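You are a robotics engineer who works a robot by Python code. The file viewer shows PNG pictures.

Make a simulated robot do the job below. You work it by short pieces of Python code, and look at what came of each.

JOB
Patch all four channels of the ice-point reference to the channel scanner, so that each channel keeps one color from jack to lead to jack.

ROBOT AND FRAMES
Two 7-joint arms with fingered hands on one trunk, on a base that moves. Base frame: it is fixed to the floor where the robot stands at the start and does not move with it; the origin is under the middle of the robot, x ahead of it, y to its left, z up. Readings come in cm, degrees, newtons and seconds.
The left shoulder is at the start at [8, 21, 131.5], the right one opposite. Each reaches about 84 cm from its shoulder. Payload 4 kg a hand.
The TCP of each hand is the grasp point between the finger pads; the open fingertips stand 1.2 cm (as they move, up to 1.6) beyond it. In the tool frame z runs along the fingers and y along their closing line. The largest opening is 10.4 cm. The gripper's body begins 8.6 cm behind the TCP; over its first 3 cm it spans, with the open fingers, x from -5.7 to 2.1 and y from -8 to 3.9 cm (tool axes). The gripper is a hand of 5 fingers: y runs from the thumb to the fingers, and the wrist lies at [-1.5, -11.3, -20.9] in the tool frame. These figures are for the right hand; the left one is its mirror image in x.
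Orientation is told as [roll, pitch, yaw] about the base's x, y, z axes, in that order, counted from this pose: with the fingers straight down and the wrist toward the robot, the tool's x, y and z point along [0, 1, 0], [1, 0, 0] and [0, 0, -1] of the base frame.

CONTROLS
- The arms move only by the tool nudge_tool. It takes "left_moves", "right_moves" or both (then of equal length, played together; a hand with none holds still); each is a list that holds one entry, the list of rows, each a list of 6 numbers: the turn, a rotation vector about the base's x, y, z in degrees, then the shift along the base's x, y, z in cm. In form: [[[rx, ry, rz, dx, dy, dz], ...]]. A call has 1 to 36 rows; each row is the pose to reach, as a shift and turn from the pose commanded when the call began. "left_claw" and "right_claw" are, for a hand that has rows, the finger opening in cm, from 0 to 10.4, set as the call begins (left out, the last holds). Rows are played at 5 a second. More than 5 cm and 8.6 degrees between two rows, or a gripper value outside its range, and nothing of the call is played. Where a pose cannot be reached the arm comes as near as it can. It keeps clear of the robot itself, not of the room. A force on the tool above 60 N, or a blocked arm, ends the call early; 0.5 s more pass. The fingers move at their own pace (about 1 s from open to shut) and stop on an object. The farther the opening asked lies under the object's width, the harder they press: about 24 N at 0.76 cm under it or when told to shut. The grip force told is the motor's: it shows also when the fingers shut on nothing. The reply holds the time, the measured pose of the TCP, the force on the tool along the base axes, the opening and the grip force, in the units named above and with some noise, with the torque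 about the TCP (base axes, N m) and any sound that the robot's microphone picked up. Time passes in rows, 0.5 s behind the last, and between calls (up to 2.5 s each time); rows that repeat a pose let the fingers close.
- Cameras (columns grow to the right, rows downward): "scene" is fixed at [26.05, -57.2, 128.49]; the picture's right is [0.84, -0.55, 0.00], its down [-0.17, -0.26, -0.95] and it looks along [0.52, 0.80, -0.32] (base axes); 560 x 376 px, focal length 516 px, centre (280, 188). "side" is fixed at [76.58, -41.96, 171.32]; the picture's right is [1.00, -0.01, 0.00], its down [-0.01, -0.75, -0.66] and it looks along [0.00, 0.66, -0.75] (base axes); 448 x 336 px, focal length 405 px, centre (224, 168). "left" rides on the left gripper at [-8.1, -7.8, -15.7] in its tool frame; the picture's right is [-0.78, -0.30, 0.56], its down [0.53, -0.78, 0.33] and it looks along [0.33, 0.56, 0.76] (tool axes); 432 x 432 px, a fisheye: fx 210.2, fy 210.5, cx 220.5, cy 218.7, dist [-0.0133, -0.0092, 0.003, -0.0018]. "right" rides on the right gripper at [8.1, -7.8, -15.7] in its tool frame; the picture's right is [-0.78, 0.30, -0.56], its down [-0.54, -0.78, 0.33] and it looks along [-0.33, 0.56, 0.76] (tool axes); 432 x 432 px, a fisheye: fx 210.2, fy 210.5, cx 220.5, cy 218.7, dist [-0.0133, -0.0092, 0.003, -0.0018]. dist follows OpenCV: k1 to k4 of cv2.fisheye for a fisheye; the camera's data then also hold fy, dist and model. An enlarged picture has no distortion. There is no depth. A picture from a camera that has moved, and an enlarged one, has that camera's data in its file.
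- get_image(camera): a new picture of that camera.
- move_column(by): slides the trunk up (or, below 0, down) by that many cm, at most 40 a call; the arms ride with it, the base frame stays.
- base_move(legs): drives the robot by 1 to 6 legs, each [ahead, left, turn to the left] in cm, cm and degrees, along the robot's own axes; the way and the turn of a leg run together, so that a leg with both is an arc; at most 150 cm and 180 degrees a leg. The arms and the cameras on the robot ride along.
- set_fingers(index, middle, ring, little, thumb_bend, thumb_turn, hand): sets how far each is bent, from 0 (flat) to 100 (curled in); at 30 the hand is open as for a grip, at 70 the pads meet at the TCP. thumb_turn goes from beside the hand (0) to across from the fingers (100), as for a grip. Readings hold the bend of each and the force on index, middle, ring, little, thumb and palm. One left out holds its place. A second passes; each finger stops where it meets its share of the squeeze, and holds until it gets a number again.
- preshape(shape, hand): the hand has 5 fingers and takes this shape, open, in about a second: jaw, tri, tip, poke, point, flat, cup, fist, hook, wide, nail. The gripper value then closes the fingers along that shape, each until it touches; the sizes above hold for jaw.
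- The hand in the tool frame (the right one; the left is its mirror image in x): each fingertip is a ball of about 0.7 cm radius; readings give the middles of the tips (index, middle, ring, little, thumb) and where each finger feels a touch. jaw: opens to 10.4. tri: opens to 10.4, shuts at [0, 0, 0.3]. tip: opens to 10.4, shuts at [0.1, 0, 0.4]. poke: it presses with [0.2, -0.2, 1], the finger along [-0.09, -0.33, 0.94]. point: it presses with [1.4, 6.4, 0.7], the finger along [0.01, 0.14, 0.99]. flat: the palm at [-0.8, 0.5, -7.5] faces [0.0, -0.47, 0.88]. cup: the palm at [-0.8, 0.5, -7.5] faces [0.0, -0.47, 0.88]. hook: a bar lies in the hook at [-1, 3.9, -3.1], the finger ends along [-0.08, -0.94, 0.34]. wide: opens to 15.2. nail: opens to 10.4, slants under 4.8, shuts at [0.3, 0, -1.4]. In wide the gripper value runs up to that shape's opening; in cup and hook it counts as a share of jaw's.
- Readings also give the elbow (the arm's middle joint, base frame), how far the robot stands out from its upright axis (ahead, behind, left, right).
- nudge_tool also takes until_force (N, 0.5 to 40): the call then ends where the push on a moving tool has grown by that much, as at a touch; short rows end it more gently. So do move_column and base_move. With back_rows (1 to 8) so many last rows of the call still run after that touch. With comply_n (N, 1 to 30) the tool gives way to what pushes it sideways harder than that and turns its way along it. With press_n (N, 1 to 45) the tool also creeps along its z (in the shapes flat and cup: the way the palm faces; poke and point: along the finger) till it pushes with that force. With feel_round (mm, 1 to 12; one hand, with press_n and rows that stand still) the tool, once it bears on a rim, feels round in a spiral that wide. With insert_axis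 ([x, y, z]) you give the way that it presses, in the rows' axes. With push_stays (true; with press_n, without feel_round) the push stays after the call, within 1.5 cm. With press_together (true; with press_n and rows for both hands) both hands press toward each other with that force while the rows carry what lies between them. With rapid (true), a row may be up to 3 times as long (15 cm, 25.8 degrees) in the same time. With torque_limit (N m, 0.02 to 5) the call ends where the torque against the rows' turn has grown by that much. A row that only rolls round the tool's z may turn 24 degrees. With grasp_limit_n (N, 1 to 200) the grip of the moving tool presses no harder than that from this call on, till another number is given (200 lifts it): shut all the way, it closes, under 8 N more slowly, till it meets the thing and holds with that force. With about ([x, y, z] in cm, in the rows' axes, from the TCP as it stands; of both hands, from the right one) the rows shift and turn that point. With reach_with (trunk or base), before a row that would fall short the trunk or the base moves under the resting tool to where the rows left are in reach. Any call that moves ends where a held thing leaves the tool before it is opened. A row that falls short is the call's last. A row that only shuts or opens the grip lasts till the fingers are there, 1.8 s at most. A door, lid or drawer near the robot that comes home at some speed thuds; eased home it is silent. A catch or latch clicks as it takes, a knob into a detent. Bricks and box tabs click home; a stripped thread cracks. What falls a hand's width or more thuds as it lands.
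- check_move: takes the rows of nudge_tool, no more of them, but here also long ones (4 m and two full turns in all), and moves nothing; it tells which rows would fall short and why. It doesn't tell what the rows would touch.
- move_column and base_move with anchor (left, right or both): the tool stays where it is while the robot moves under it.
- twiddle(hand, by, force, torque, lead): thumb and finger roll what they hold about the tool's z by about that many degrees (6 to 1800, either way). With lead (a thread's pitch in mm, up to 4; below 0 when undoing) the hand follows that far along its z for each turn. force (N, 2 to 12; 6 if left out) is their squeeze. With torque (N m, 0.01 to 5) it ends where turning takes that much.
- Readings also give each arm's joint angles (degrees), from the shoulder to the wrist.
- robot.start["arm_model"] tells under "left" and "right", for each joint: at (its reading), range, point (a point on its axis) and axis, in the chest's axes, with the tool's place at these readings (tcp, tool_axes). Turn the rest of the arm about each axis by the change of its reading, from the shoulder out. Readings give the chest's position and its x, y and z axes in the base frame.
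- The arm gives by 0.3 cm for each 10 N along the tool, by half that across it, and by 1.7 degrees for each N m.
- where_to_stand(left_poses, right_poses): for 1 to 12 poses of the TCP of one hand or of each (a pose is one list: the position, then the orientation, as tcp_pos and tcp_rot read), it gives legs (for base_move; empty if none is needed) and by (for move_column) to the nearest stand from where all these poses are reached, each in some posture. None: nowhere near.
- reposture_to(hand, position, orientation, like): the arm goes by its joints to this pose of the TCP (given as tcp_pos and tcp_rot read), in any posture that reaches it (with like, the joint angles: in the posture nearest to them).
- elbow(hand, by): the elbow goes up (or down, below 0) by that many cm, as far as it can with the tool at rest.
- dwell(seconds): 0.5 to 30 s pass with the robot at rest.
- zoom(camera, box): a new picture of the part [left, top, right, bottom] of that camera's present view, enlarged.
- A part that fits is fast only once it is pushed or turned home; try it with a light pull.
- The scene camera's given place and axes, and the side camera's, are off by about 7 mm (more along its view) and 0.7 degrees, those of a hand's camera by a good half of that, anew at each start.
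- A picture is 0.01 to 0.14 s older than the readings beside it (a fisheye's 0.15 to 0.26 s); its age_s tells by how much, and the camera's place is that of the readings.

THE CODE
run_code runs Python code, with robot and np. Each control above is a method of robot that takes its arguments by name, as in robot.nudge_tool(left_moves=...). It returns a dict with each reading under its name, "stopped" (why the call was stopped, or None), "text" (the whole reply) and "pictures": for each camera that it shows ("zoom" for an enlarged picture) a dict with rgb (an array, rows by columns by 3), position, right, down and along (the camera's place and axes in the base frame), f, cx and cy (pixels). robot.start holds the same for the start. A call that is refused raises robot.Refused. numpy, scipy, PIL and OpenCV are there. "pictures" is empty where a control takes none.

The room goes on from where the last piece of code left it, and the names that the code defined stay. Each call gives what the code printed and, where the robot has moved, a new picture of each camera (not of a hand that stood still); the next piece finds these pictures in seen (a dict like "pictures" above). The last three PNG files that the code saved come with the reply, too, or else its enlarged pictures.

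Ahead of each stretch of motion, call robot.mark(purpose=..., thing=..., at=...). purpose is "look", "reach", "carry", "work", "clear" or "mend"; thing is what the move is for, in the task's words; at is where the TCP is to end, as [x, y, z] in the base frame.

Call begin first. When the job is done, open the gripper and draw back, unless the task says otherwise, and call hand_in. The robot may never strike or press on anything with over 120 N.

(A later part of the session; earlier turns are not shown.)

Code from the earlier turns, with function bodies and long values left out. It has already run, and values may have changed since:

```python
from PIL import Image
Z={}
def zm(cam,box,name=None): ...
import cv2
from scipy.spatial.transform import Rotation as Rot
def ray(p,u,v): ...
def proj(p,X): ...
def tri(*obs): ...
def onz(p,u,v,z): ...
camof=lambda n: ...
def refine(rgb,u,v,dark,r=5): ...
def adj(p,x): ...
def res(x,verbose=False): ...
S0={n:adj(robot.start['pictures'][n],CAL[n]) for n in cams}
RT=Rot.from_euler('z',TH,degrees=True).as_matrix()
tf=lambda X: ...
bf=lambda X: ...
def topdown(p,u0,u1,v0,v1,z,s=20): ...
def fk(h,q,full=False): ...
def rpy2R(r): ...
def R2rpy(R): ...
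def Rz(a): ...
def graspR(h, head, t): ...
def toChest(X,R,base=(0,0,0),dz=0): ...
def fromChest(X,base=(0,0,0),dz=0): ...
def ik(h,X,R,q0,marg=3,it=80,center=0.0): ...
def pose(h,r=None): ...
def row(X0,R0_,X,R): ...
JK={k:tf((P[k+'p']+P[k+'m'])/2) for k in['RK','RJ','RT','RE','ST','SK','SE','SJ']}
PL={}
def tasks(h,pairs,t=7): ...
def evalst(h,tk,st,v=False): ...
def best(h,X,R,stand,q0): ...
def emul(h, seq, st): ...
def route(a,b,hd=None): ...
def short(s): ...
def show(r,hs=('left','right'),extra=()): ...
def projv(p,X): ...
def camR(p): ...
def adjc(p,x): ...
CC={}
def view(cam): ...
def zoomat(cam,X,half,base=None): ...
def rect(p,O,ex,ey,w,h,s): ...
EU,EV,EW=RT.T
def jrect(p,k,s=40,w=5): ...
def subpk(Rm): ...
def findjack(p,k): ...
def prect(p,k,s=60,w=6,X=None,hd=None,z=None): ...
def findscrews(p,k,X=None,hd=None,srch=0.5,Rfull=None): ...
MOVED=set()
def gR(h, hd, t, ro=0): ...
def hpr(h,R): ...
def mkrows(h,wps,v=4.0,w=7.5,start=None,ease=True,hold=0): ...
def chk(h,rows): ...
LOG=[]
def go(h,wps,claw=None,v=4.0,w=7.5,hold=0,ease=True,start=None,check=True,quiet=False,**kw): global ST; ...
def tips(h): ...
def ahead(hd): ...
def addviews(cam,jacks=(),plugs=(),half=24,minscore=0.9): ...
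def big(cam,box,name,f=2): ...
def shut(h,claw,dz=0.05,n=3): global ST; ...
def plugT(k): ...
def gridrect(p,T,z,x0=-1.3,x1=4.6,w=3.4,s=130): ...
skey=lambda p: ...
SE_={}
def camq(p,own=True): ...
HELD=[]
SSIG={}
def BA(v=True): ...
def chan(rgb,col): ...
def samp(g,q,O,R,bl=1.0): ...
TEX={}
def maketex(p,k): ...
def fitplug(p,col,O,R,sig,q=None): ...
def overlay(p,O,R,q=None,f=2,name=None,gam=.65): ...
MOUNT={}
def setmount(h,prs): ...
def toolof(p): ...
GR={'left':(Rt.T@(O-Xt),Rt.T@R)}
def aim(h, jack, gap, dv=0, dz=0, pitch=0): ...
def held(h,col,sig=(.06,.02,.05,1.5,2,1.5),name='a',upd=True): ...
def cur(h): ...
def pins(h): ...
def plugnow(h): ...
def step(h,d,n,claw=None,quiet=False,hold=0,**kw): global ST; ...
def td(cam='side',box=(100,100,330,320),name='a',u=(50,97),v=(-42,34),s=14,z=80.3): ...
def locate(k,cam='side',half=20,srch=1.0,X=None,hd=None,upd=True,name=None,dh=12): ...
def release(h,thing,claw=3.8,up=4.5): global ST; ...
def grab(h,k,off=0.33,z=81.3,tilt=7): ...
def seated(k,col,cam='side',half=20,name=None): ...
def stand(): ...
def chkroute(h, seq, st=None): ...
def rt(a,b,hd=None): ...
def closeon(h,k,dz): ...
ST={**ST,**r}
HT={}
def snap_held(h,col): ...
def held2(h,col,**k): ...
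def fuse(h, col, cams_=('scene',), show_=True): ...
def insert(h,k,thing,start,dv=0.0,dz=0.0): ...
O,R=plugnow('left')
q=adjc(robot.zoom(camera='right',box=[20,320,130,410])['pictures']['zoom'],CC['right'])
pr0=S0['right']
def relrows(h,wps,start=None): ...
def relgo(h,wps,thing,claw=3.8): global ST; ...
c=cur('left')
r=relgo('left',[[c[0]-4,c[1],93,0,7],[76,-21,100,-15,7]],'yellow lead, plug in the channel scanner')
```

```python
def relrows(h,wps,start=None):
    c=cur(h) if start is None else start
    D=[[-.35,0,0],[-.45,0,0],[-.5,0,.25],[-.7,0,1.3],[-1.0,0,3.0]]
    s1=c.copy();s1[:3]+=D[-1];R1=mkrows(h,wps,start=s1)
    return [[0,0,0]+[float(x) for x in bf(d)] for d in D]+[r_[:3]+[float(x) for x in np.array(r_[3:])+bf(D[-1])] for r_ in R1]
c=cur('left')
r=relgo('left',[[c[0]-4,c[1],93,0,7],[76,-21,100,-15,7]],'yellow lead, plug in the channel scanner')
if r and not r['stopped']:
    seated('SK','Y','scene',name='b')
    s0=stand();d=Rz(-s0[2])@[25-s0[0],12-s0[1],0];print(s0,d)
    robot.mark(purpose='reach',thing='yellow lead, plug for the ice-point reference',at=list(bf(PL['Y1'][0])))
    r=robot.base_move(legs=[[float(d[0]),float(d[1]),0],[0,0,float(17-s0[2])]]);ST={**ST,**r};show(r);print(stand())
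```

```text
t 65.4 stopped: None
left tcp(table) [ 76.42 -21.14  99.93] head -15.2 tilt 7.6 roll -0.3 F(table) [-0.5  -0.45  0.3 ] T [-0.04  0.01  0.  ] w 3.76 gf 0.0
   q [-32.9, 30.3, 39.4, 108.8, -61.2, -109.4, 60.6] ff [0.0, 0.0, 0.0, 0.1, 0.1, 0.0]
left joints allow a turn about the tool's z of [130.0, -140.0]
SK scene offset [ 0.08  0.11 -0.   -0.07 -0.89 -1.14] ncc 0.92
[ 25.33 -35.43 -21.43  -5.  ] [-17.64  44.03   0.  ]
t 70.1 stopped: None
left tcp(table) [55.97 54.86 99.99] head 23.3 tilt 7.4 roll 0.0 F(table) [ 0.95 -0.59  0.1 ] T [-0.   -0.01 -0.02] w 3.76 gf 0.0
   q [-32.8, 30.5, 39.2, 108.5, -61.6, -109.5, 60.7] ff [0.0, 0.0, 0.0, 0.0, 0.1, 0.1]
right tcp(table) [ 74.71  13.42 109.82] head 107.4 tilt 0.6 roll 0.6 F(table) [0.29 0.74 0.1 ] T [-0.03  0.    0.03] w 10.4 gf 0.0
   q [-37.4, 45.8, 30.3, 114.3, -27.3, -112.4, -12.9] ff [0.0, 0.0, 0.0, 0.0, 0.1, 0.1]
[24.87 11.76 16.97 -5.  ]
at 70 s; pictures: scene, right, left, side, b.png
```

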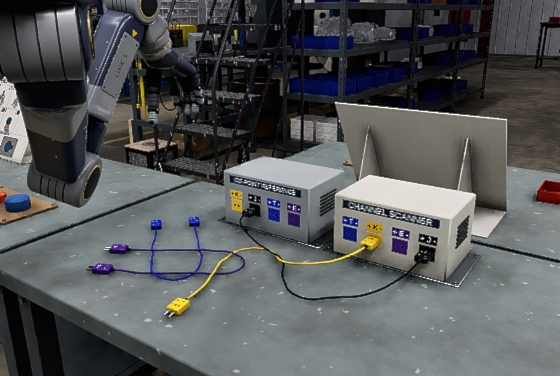

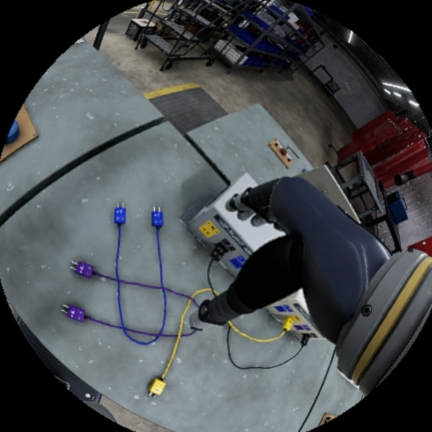

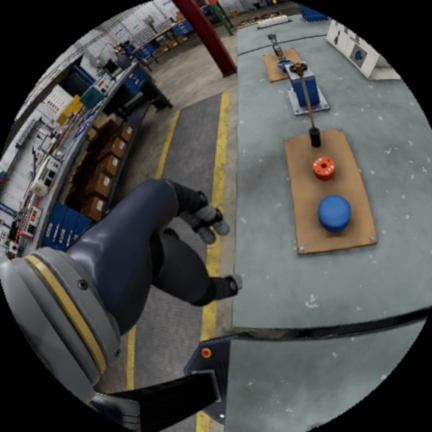

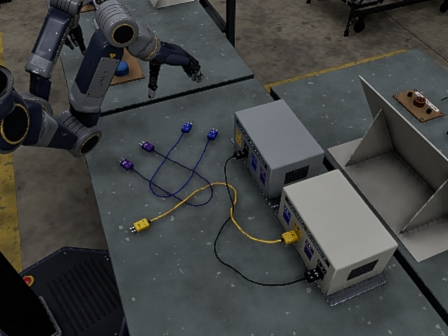

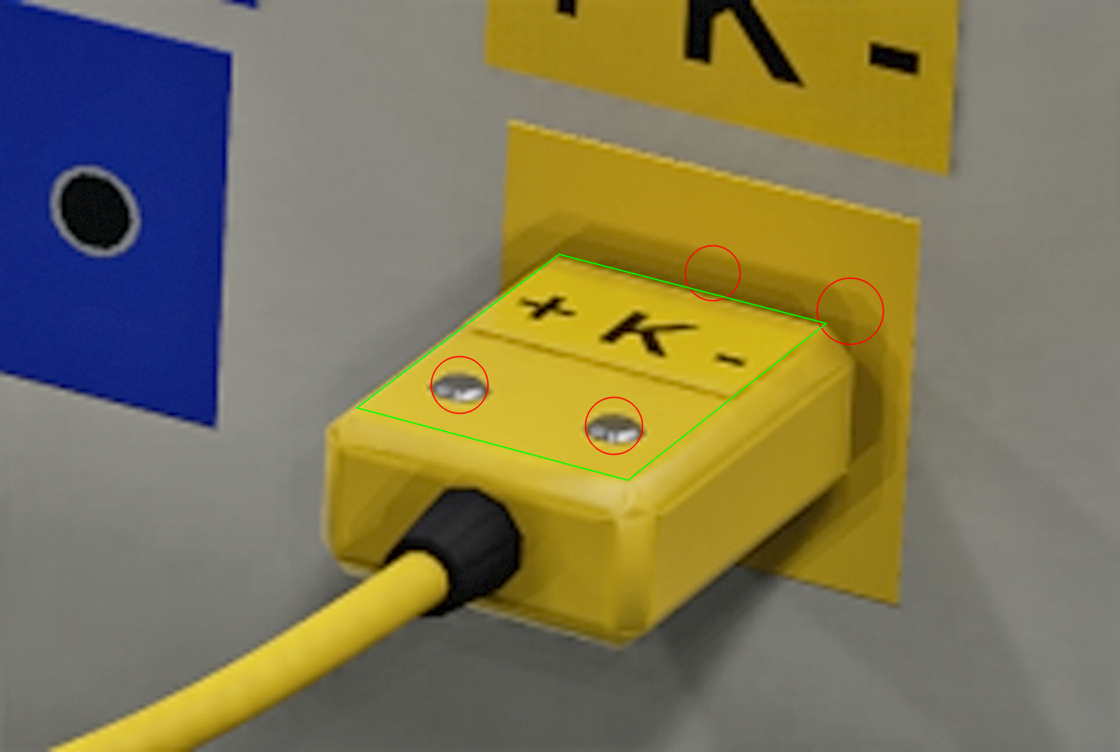

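```python
for k in['T1','T2','E1','E2']:MOVED.discard(k)
addviews('right',['RK'],['T1','T2','E1','E2'],half=16)
b=view('right');b['cam']='right';SSIG[skey(b)]=(0.08,0.06)
for k in list(SSIG):SSIG[k]=(max(SSIG[k][0],0.07),0.06)
BA()
MOUNT['right']=(None,None);setmount('right',[(robot.start['pictures']['right'],robot.start),(b,ST)]);print(MOUNT['right']);MOUNT['right']=(MOUNT['right'][0],np.array([8.1,-7.8,-15.7]))
td();big('scene',[190,205,330,300],'b');
```

```text
RK 0.974 (np.float32(-0.07), np.float32(-0.27))
T1 82 [-0.24 -0.04 -0.  ] 1.2
T2 66 [-0.24 -0.04 -0.  ] 1.2
E1 76 [-0.29 -0.11 -0.  ] 1.21
E2 77 [-0.26 -0.06 -0.  ] 1.21
cost 18.3 341 {'scene': [0.86, -0.28, 0.86, -0.26, 0.18, 0.54], 'side': [-0.07, -0.24, 0.9, -0.22, 0.1, 0.23], 'right': [-0.07, -0.1, 0.51, -0.0, 0.12, 0.17], 'left': [0.01, 0.08, -0.29, 0.06, 0.21, -0.05]}
sd [0.08 0.06 0.03]
left [ 27.4  51.9 126.1] [-0.06 -0.03  0.07] [-0.04 -0.01  0.01]
left [ 63.9  27.9 121.2] [ 0.03  0.08 -0.05] [ 0.05  0.04 -0.05]
left [ 84.3  31.4 102.7] [-0.05  0.03  0.07] [0.01 0.01 0.01]
left [ 85.1 -11.2  97.9] [-0.05 -0.05 -0.03] [-0.01  0.02  0.01]
left [90.  -4.  97.9] [ 0.07 -0.01 -0.01] [-0.   -0.02 -0.  ]
left [ 90.9  -4.6 104. ] [ 0.03 -0.02 -0.04] [-0.01  0.   -0.03]
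right [ 40.   -5.1 130.6] [-0.07  0.01 -0.04] [ 0.02  0.06 -0.  ]
right [ 53.2  41.  125.4] [ 0.04  0.02 -0.01] [ 0.01 -0.02 -0.01]
{'RK': [92.42, 11.62, 85.47], 'RJ': [92.44, 6.21, 85.47], 'RT': [92.44, 0.81, 85.47], 'RE': [92.45, -4.6, 85.47], 'ST': [92.48, -18.42, 85.47], 'SK': [92.48, -23.83, 85.46], 'SE': [92.5, -29.22, 85.47], 'SJ': [92.5, -34.64, 85.47]}
{'Y1': ([59.06, -3.16, 81.25], -171.6), 'Y2': ([59.73, -9.58, 81.25], -138.7), 'J1': ([85.33, -26.99, 81.25], -55.4), 'J2': ([77.92, -32.07, 81.25], -55.2), 'E1': ([59.93, 18.43, 81.25], 117.1), 'E2': ([67.75, 23.21, 81.25], 120.6), 'T1': ([80.61, 26.97, 81.25], 46.7), 'T2': ([87.16, 20.79, 81.25], 46.8)}
(array([[-0.78,  0.3 , -0.56],
       [-0.54, -0.78,  0.33],
       [-0.33,  0.56,  0.76]]), array([  8.16,  -7.92, -15.62]))
at 70 s; pictures: v.png, a.png, b.png
```

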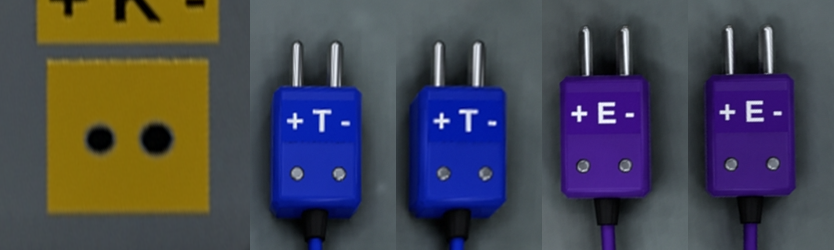

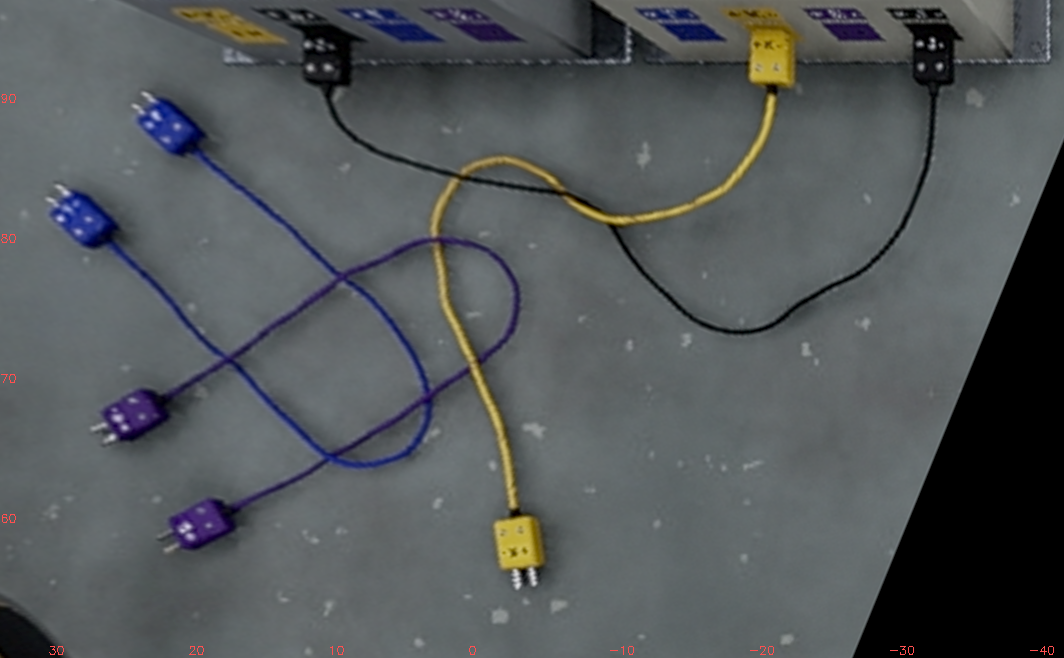

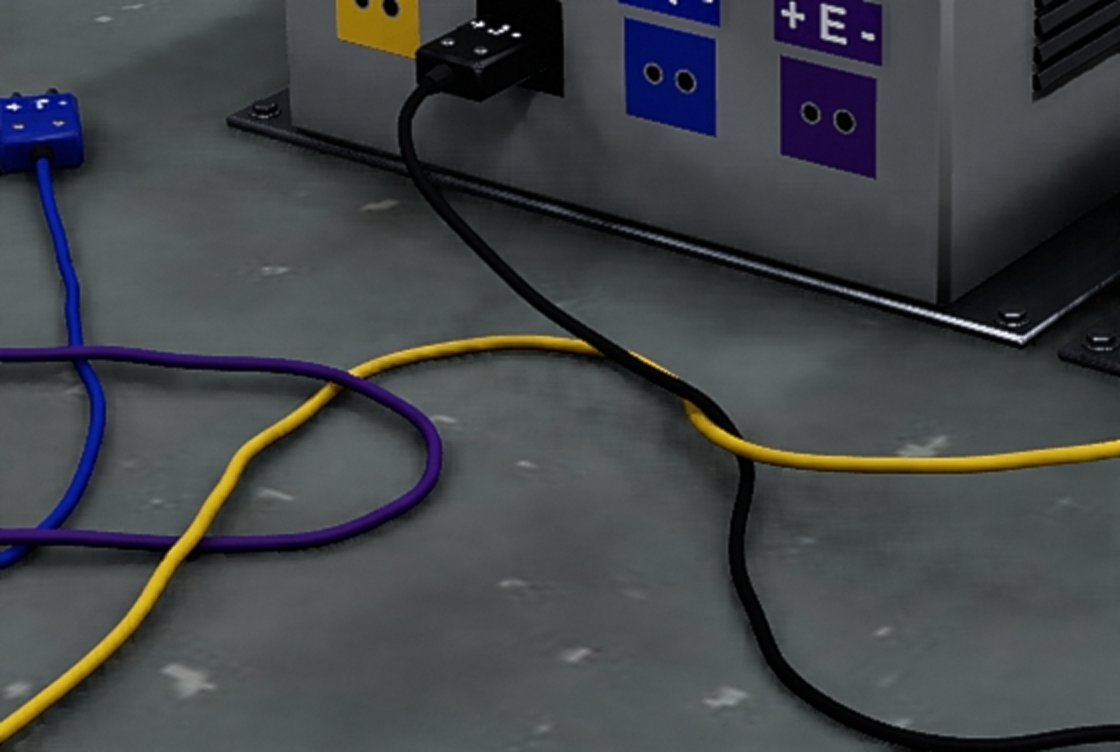

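```python
h='right';X,hd=PL['E2'];G=X+0.33*ahead(hd)
WP=[[G[0]+1,G[1]-1.5,92,hd-3,6],[G[0],G[1],82.9,hd,7]]
print(chkroute(h,WP+rt('E2','SE')[1:]));print(chk(h,mkrows(h,WP)))
robot.mark(purpose='reach',thing='purple lead, plug for the channel scanner',at=list(bf([G[0],G[1],81.3])))
r=robot.preshape(shape='tri',hand='right');ST={**ST,**r}
r=go(h,WP,claw=4.0,hold=1);print(cur(h),G,r['right_elbow'],r['right_fingertips'])
locate('E2','right',40,upd=False,name='b');
```

```text
ok
every row is in reach
right fingertips at the last pose, as now bent (base frame): [[57.4, 51.5, 82.8], [58.7, 50.6, 82.5], [60.1, 49.5, 82.7], [61.4, 48.3, 84.4], [50.7, 41.9, 82.8]]
11 rows
t 74.0 stopped: None
right tcp(table) [67.71 23.4  83.13] head 120.6 tilt 6.9 roll -0.1 F(table) [-0.87 -0.84 -1.  ] T [-0.02 -0.02 -0.01] w 3.99 gf 0.0
   q [-57.3, 4.4, 32.9, 96.6, -3.4, -62.7, 13.0] ff [0.1, 0.0, 0.1, 0.0, 0.0, 0.1]
right joints allow a turn about the tool's z of [180.0, -190.0]
[ 67.73  23.35  83.19 120.56   6.88   0.02] [67.58 23.49 81.25] [37.24, 8.99, 96.54] [[0.81, 2.7, 0.47], [-0.88, 2.75, 0.4], [-2.5, -0.66, -5.57], [-3.6, -0.77, -6.07], [0.02, -2.83, 0.37]]
E2 right [68.1  23.21 81.25] 120.2 ncc 0.86 moved [0.35 0.   0.  ]
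at 74 s; pictures: scene, right, side, b.png
```

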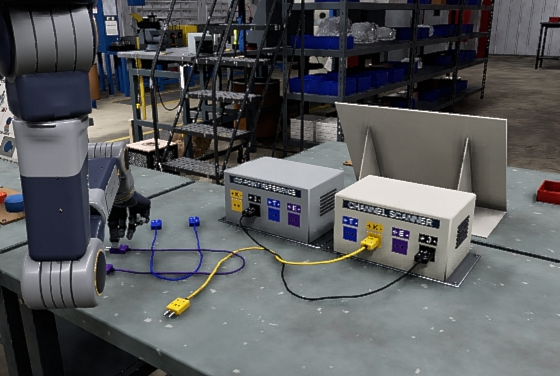

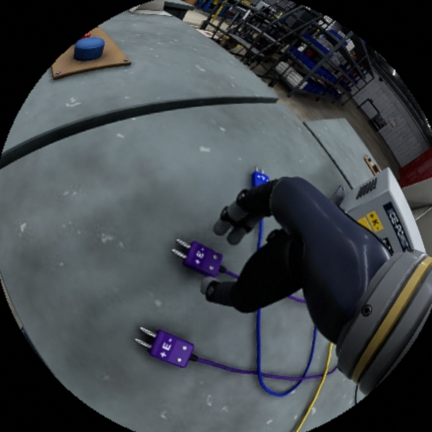

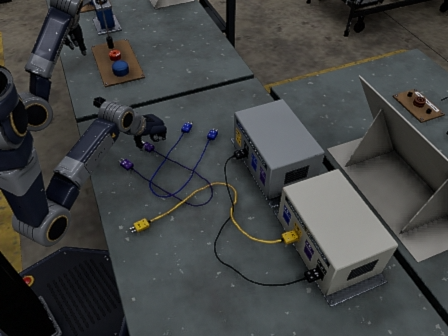

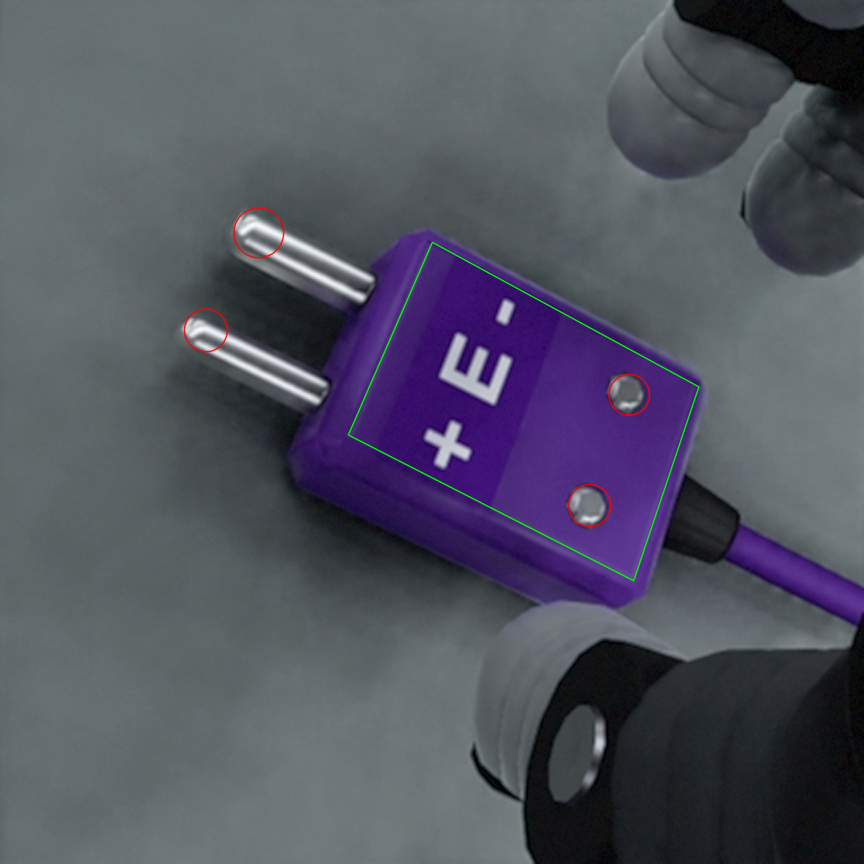

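```python
addviews('right',['RK'],['E1','E2'],half=32)
BA()
p=zoomat('right',bf(PL['E1'][0]+1.6*ahead(PL['E1'][1])),36);maketex(p,'E1')
locate('E2','right',40,upd=False,name='b');locate('E1','right',40,upd=False,name='a');print(cur('right'))
```

```text
RK 0.296 (np.float32(0.23), np.float32(0.33))
E1 104 [ 0.22 -0.04 -0.  ] 1.22
E2 63 [ 0.32  0.03 -0.  ] 1.22
cost 19.6 355 {'scene': [0.83, -0.27, 0.89, -0.25, 0.2, 0.55], 'side': [-0.09, -0.24, 0.93, -0.22, 0.11, 0.25], 'right': [-0.14, -0.02, 0.53, 0.03, 0.15, 0.21], 'left': [0.0, 0.09, -0.28, 0.06, 0.22, -0.04]}
sd [0.08 0.06 0.03]
left [ 27.4  51.9 126.1] [-0.04 -0.04  0.07] [-0.04 -0.01  0.  ]
left [ 63.9  27.9 121.2] [ 0.03  0.08 -0.06] [ 0.05  0.04 -0.05]
left [ 84.3  31.4 102.7] [-0.04  0.03  0.07] [0.01 0.01 0.01]
left [ 85.1 -11.2  97.9] [-0.06 -0.05 -0.03] [-0.01  0.02  0.01]
left [90.  -4.  97.9] [ 0.07 -0.01 -0.01] [-0.   -0.02 -0.  ]
left [ 90.9  -4.6 104. ] [ 0.03 -0.02 -0.04] [-0.01  0.   -0.03]
right [ 40.   -5.1 130.6] [-0.04  0.01 -0.04] [ 0.02  0.06 -0.01]
right [44.8 44.2 99.8] [-0.12 -0.03 -0.16] [-0.    0.04 -0.  ]
right [ 53.2  41.  125.4] [0.06 0.01 0.02] [ 0.01 -0.03 -0.01]
{'RK': [92.42, 11.61, 85.47], 'RJ': [92.43, 6.21, 85.47], 'RT': [92.43, 0.81, 85.47], 'RE': [92.44, -4.59, 85.47], 'ST': [92.47, -18.41, 85.47], 'SK': [92.47, -23.82, 85.46], 'SE': [92.48, -29.21, 85.47], 'SJ': [92.49, -34.63, 85.47]}
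{'Y1': ([59.06, -3.16, 81.25], -171.6), 'Y2': ([59.73, -9.58, 81.25], -138.7), 'J1': ([85.33, -26.99, 81.25], -55.4), 'J2': ([77.92, -32.07, 81.25], -55.2), 'E1': ([59.94, 18.43, 81.25], 117.2), 'E2': ([67.76, 23.21, 81.25], 120.7), 'T1': ([80.61, 26.96, 81.25], 46.7), 'T2': ([87.17, 20.79, 81.25], 46.8)}
E2 right [68.   23.25 81.25] 120.3 ncc 0.96 moved [0.23 0.03 0.  ]
E1 right [60.09 18.41 81.25] 117.2 ncc 1.00 moved [ 0.14 -0.03  0.  ]
[ 67.73  23.35  83.19 120.56   6.88   0.02]
at 74 s; pictures: v.png, b.png, a.png
```

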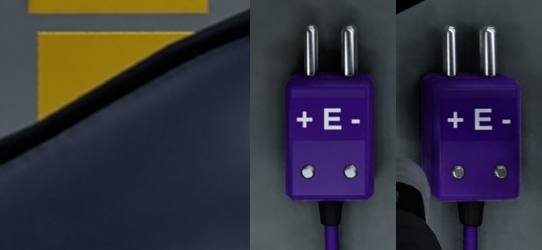

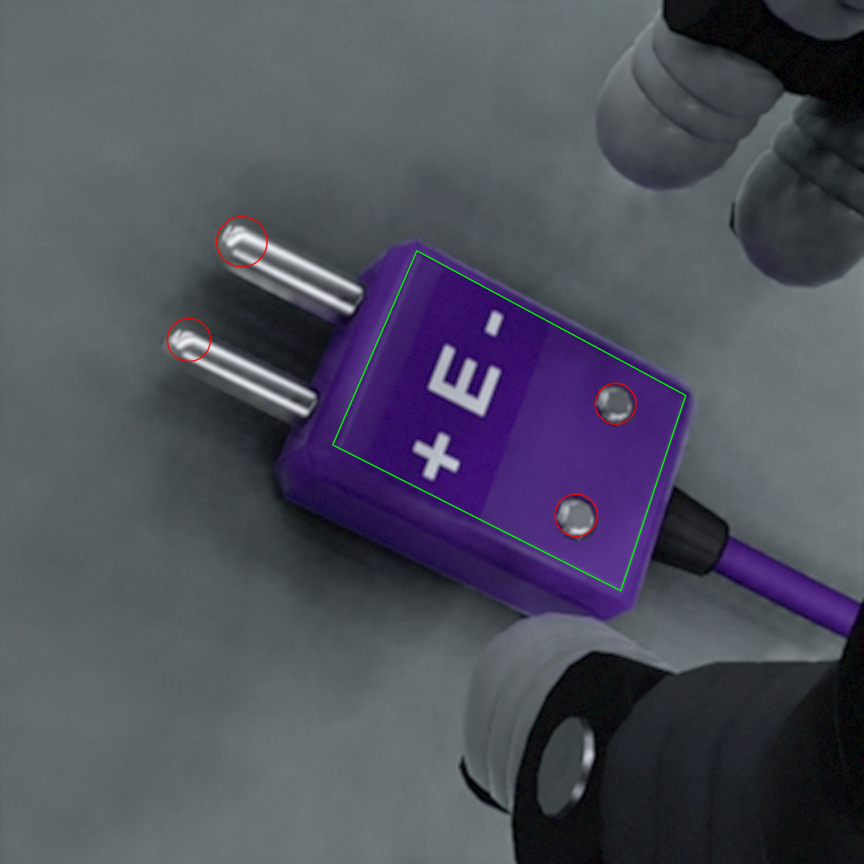

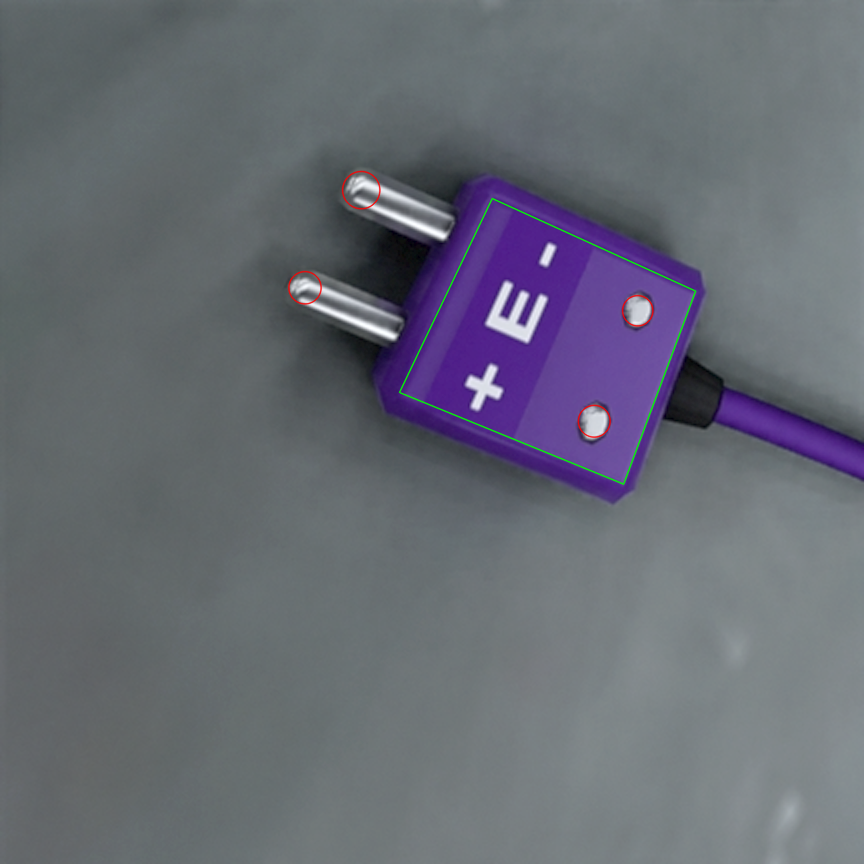

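```python
def descend(h,k,start,off=0.33,tilt=7):
    global ST
    X,hd=PL[k];G=X+off*ahead(hd);hd=hd+360*np.round((start[3]-hd)/360)
    rows=mkrows(h,[[G[0],G[1],81.65,hd,tilt]],v=0.45,start=start,ease=False)
    for i in range(1,7):rows.append(rows[-1][:5]+[rows[-1][5]-0.13])
    r=robot.nudge_tool(**{h+'_moves':[rows]},until_force=2.5);ST={**ST,**r};LOG.append(r);print(r['stopped'],cur(h),r[h+'_finger forces'],r.get(h+'_touch'));return r
h='right';b=view(h);b['cam']=h;s=cur(h);s[:3]+=tf(SE_[skey(b)][:3])
r=descend(h,'E2',s)
closeon(h,'E2',0.03)
```

```text
stopped in row 10 (right hand): the force on the tool changed by as much as was asked; the commanded pose now lies on the row's line, as far along as the tool got [ 67.64  23.58  81.34 120.53   6.84  -0.18] [0.0, 0.8, 0.0, 0.1, 0.0, 0.0] [None, [-1.28, 2.56, 1.08], None, None, None]
t 78.2 stopped: None
right tcp(table) [67.45 23.55 81.31] head 120.6 tilt 7.4 roll 0.0 F(table) [-0.54 -0.    0.6 ] T [-0.03  0.01 -0.03] w 2.05 gf 24.1
   q [-57.1, 3.5, 32.4, 93.7, -2.8, -59.0, 13.6] ff [11.6, 10.6, 0.1, 0.0, 22.1, 0.1]
right joints allow a turn about the tool's z of [170.0, -180.0]
[[0.78, 1.75, 0.33], [-0.87, 1.82, 0.29], [-2.53, -0.61, -6.46], [-3.66, -0.6, -6.97], [-0.01, -1.64, 0.17]]
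[[0.79, 1.45, 0.44], [-0.95, 1.23, 0.31], None, None, [-0.03, -1.19, 0.25]]
plug [68.03 23.38 81.25] [ 0.   -0.32  0.    0.27 -0.33 -1.05] ncc 0.914 in tool [-0.51  0.29 -0.01]
at 78 s; pictures: scene, right, side, a.png
```

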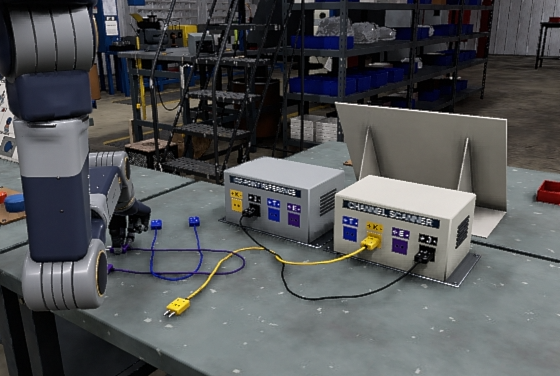

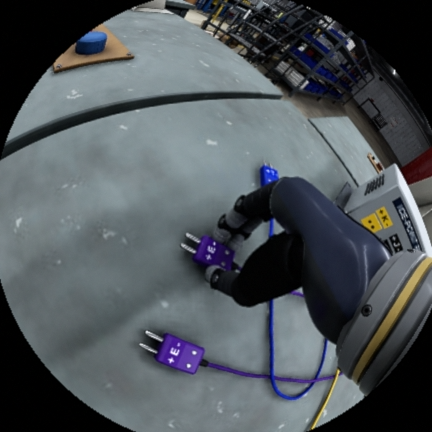

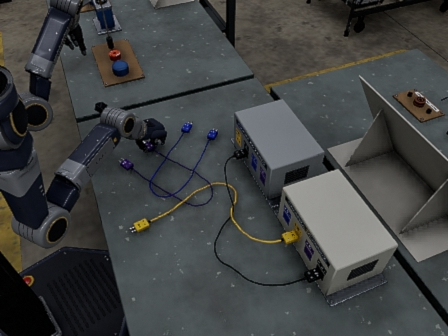

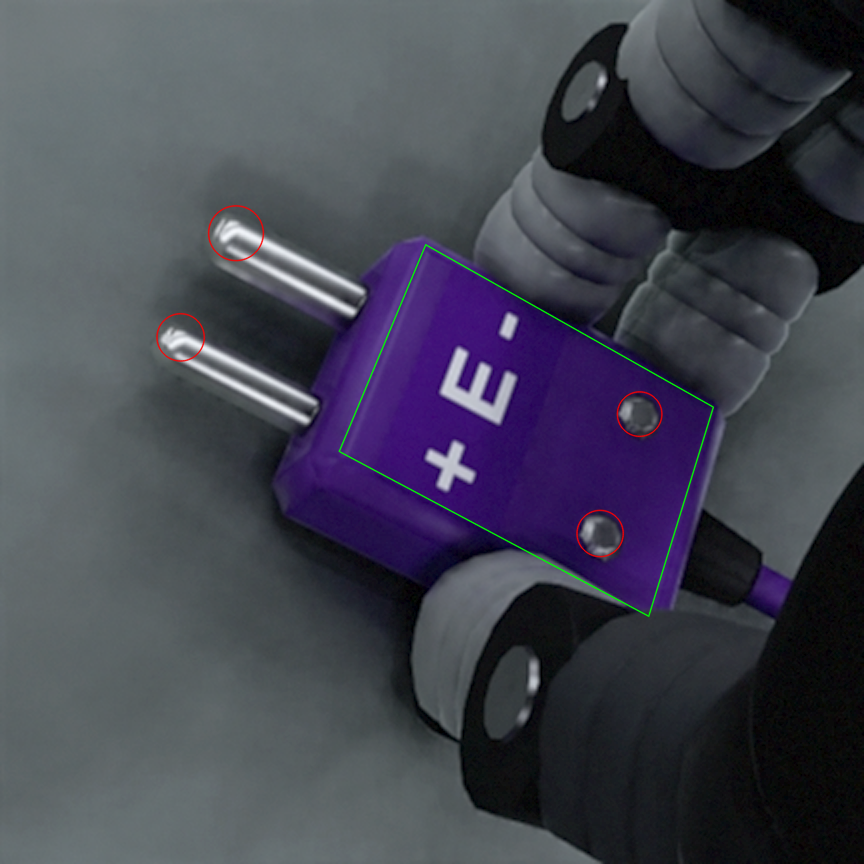

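```python
h='right';b=view(h);b['cam']=h;SSIG[skey(b)]=(0.08,0.06)
O,R=plugnow(h);p=zoomat(h,O+R@[1.7,0,-.3],40,b);o,Xs,s=findscrews(p,'E2',tf(O),0,Rfull=R)
HELD[0]=(HELD[0][0],HELD[0][1],*toolof(HELD[0][0]),0.015);HELD.append((p,o,*toolof(p),0.07))
addviews('right',[],['E1'],half=32)
for k in SE_:
    if k not in SSIG:SSIG[k]=(0.1,0.08)
BA()
O,R,x,ncc=fitplug(p,'E',O,R,[.4,.4,.005,.3,.3,5]);Xt,Rt=toolof(b);GR[h]=(Rt.T@(O-Xt),Rt.T@R);print(GR[h][0],ncc,tf(O),cur(h),SE_[skey(b)])
snap_held(h,'E')
c=cur(h);WP=[[c[0]+.5,c[1]-1,85.5,c[3]-5,7],[71,8,90,75,7],[77,-16,89,20,7],aim(h,'SE',6.0,dz=.6),aim(h,'SE',3.0),aim(h,'SE',1.2)]
print(len(mkrows(h,WP,v=3,w=8)),chk(h,mkrows(h,WP,v=3,w=8)))
```

```text
E1 101 [ 0.02  0.11 -0.  ] 1.21
cost 23.1 366 {'scene': [0.81, -0.26, 0.84, -0.26, 0.2, 0.54], 'side': [-0.12, -0.23, 0.91, -0.22, 0.1, 0.25], 'right': [-0.2, 0.16, 0.52, 0.08, 0.15, 0.25], 'left': [-0.0, 0.12, -0.29, 0.07, 0.23, -0.04]}
sd [0.07 0.06 0.03]
left [ 27.4  51.9 126.1] [-0.05 -0.06  0.05] [-0.05 -0.    0.  ]
left [ 63.9  27.9 121.2] [-0.    0.04 -0.07] [ 0.04  0.03 -0.04]
left [ 84.3  31.4 102.7] [-0.08  0.04  0.07] [0.02 0.01 0.01]
left [ 85.1 -11.2  97.9] [-0.07 -0.05 -0.03] [-0.01  0.02  0.01]
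left [90.  -4.  97.9] [ 0.05 -0.01 -0.01] [-0.01 -0.02  0.  ]
left [ 90.9  -4.6 104. ] [ 0.01 -0.03 -0.04] [-0.01  0.   -0.02]
right [ 40.   -5.1 130.6] [ 0.01  0.   -0.03] [ 0.01  0.03 -0.01]
right [44.6 44.3 97.9] [ 0.05 -0.04  0.02] [-0.01 -0.01  0.  ]
right [44.8 44.2 99.8] [-0.06  0.05 -0.09] [0.01 0.02 0.01]
right [ 53.2  41.  125.4] [0.1  0.05 0.07] [ 0.02 -0.05  0.  ]
{'RK': [92.37, 11.6, 85.47], 'RJ': [92.38, 6.19, 85.47], 'RT': [92.38, 0.8, 85.47], 'RE': [92.39, -4.6, 85.47], 'ST': [92.42, -18.42, 85.47], 'SK': [92.42, -23.83, 85.46], 'SE': [92.44, -29.22, 85.47], 'SJ': [92.45, -34.64, 85.47]}
{'Y1': ([59.06, -3.16, 81.25], -171.6), 'Y2': ([59.73, -9.58, 81.25], -138.7), 'J1': ([85.33, -26.99, 81.25], -55.4), 'J2': ([77.92, -32.07, 81.25], -55.2), 'E1': ([59.89, 18.42, 81.25], 117.1), 'E2': ([67.76, 23.21, 81.25], 120.7), 'T1': ([80.56, 26.95, 81.25], 46.7), 'T2': ([87.11, 20.78, 81.25], 46.8)}
[-0.5   0.1  -0.01] 0.91103995 [67.87 23.28 81.25] [ 67.53  23.66  81.31 120.51   7.4   -0.01] [ 0.06 -0.02  0.02 -0.   -0.01  0.  ]
24 every row is in reach
right fingertips at the last pose, as now bent (base frame): [[93.8, 3.7, 85.9], [92.2, 3.0, 85.8], [89.1, 4.4, 92.3], [87.9, 3.9, 92.6], [91.7, 6.6, 85.9]]
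at 78 s; pictures: scene, side, v.png
```

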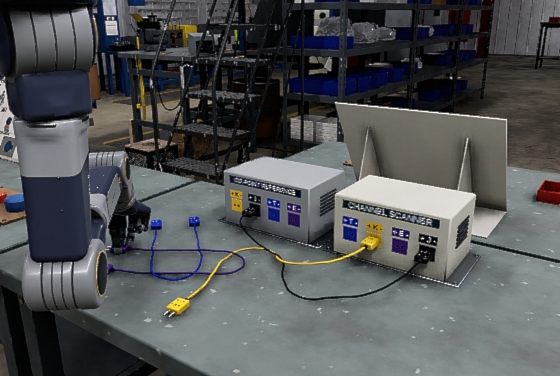

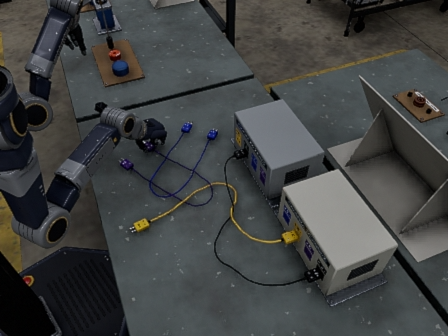

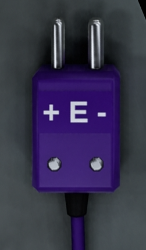

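```python
robot.mark(purpose='carry',thing='purple lead, plug for the channel scanner',at=list(bf(aim(h,'SE',-1.5)[:3])))
r=go(h,WP,v=3,w=8,hold=1)
held2(h,'E');c=fuse(h,'E',('scene','side'));print(JK['SE'],aim(h,'SE',1.2))
```

```text
25 rows
t 84.0 stopped: None
right tcp(table) [ 87.66 -29.25  86.15] head 1.3 tilt 6.5 roll 0.6 F(table) [-0.11  0.26 -0.1 ] T [-0.01 -0.02  0.  ] w 1.87 gf 24.2
   q [7.7, 45.1, 50.2, 58.9, -62.9, -67.0, 65.0] ff [11.8, 10.2, 0.1, 0.0, 21.9, 0.0]
right joints allow a turn about the tool's z of [50.0, -160.0]
plug change [ 0.06  0.08  0.01 -0.01  2.   -0.33] ncc 0.893 tips at [ 91.4  -29.13  85.19] hpr [ 0.18 -2.24 -0.11]
scene score 60 sep 1.2 off [ 0.09 -0.12  0.09] True
side score 5 sep 1.34 off [ 0.09 -0.7  -0.28] False
tool [ 87.79 -29.29  86.17   1.41   6.51  -0.64] cam-only [ 87.73 -29.11  86.02] pins [ 91.45 -29.31  85.34]
[ 92.44 -29.22  85.47] [ 87.54 -29.19  86.16   1.22   8.75  -0.58]
at 84 s; pictures: scene, right, side, a.png, b.png
```

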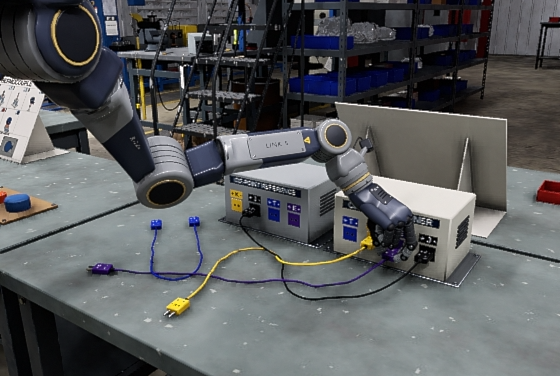

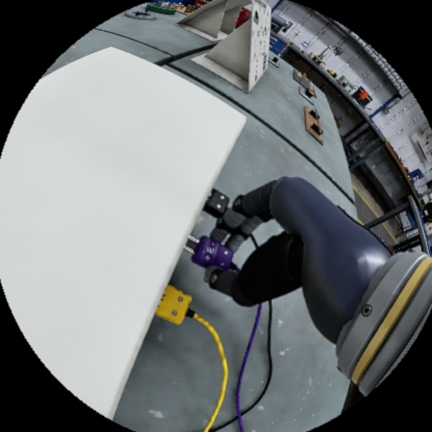

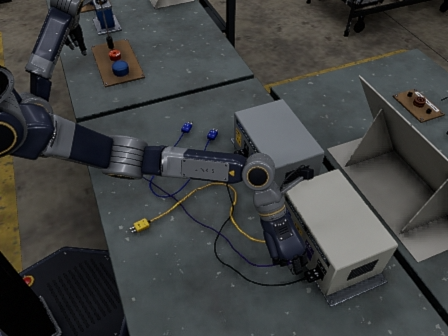

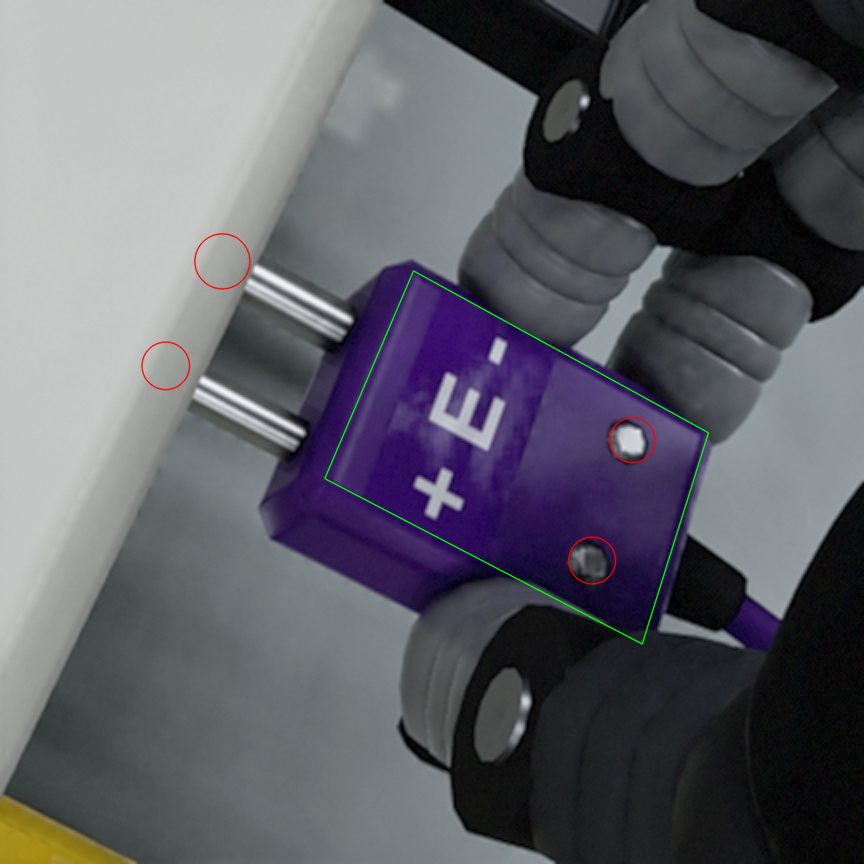

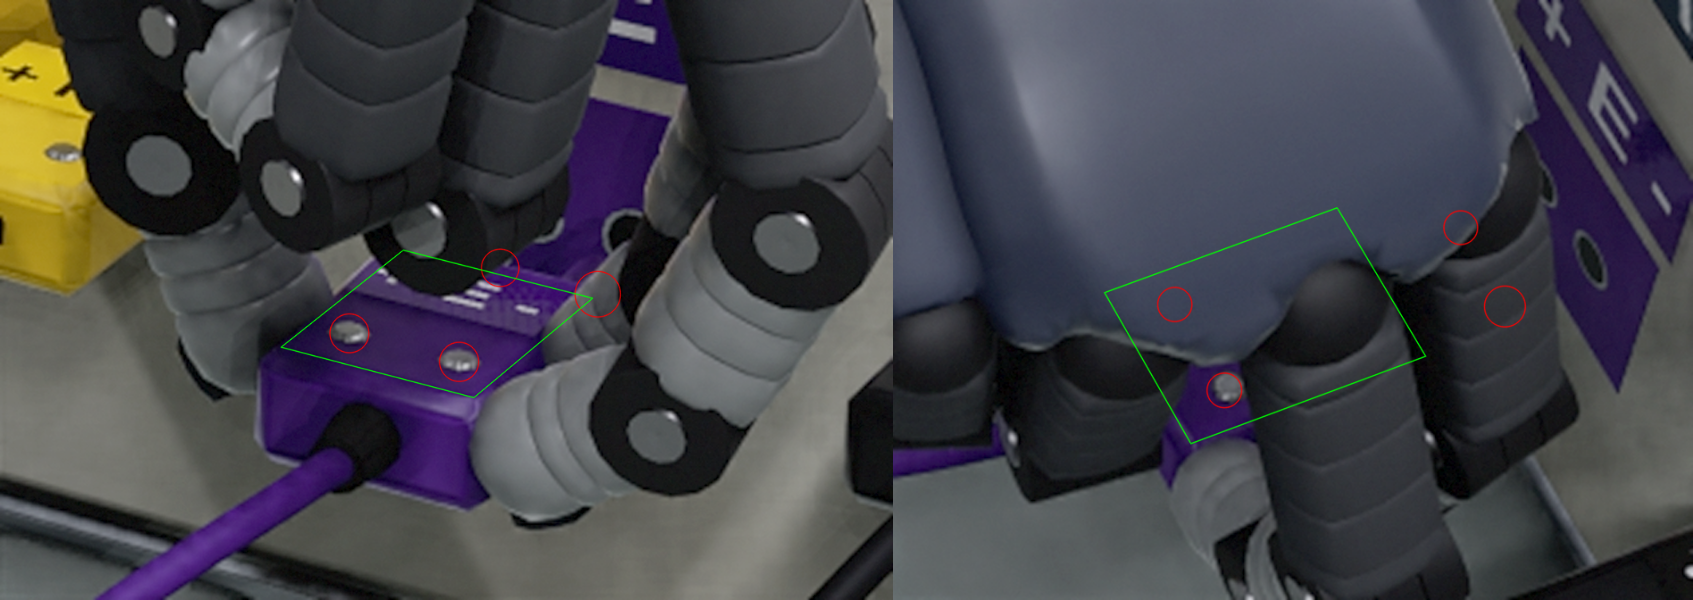

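```python
def scenecheck(h,c,col,name='a'):
    t,Rg=GR[h];Rt=gR(h,*c[3:]);O=bf(c[:3])+Rt@t;R=Rt@Rg
    p=zoomat('scene',O+R@[1.0,0,0],16);ims=[]
    e=Rot.from_matrix(RT.T@R).as_euler('ZYX',degrees=True)
    for pit in(e[1],0,-2):
        R2=RT@Rot.from_euler('ZYX',[e[0],pit,e[2]],degrees=True).as_matrix()
        im=rect(p,O+R2@[.9,0,-.03],-R2[:,1],-R2[:,0],2.8,3.8,110);im=(255*(im/255.)**.6).astype('u1').copy()
        T_=cv2.resize(TEX[col][1.0].astype('f4'),None,fx=2.75,fy=2.75,interpolation=cv2.INTER_CUBIC)*(-1 if col=='Y' else 1)
        cs,_=cv2.findContours((T_>1.0).astype('u1'),cv2.RETR_LIST,cv2.CHAIN_APPROX_NONE)
        cv2.drawContours(im,cs,-1,(255,0,0),1,offset=(int(round((1.4-1.0125)*110)),int(round((2.8-2.3625)*110))))
        cv2.putText(im,'nose down %.1f'%pit,(5,15),0,.5,(0,255,0),1);ims.append(im)
    Image.fromarray(np.hstack(ims)).save(name+'.png')
scenecheck(h,c,'E')
O=bf(JK['SJ']+[-2.63,0,.63]);p=zoomat('scene',O+EU,16);o,Xs,s=findscrews(p,'J',tf(O),0);O=(Xs[0]+Xs[1])/2;print(tf(O)-JK['SJ'])
im=rect(p,O+RT@[.9,0,-.03],-EV,-EU,2.8,3.8,110);im=(255*(im/255.)**.6).astype('u1').copy()
T_=cv2.resize(TEX['J'][1.0].astype('f4'),None,fx=2.75,fy=2.75,interpolation=cv2.INTER_CUBIC)
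cs,_=cv2.findContours((T_>1.0).astype('u1'),cv2.RETR_LIST,cv2.CHAIN_APPROX_NONE);cv2.drawContours(im,cs,-1,(255,0,0),1,offset=(43,48));Image.fromarray(im).save('b.png')
```

```text
[-2.58 -0.01  0.63]
at 84 s; pictures: a.png, b.png
```

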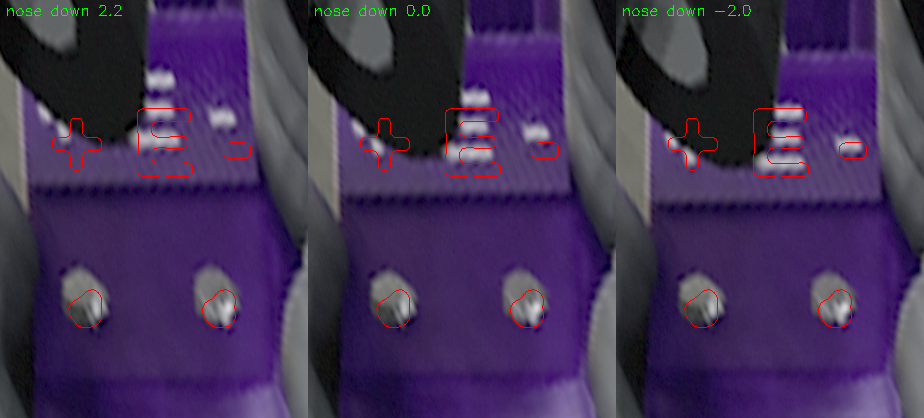

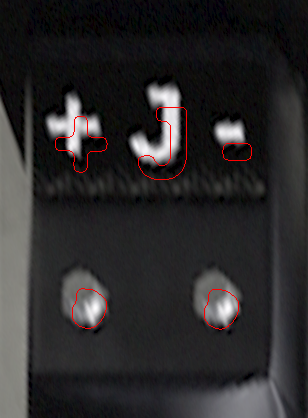

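```python
def held2(h,col,**k):
    old=TEX[col];TEX[col]=HT[h]
    try:return held(h,col,sig=(.08,.05,.01,.1,.1,2.5),**k)
    finally:TEX[col]=old
t,Rg=GR[h];GR[h]=(t,Rg@Rot.from_euler('y',-2.1,degrees=True).as_matrix())
held2(h,'E');c=fuse(h,'E',('scene',));print(JK['SE'],aim(h,'SE',1.2))
```

```text
plug change [ 0.01  0.02  0.   -0.01  0.02  0.3 ] ncc 0.890 tips at [ 91.44 -29.09  85.34] hpr [ 0.49 -0.16 -0.11]
scene score 64 sep 1.2 off [ 0.09 -0.13  0.07] True
tool [ 87.78 -29.31  86.16   1.41   6.51  -0.64] cam-only [ 87.73 -29.11  86.02] pins [ 91.49 -29.29  85.47]
[ 92.44 -29.22  85.47] [ 87.53 -29.21  86.14   0.91   6.67  -0.53]
at 84 s; pictures: a.png, b.png
```

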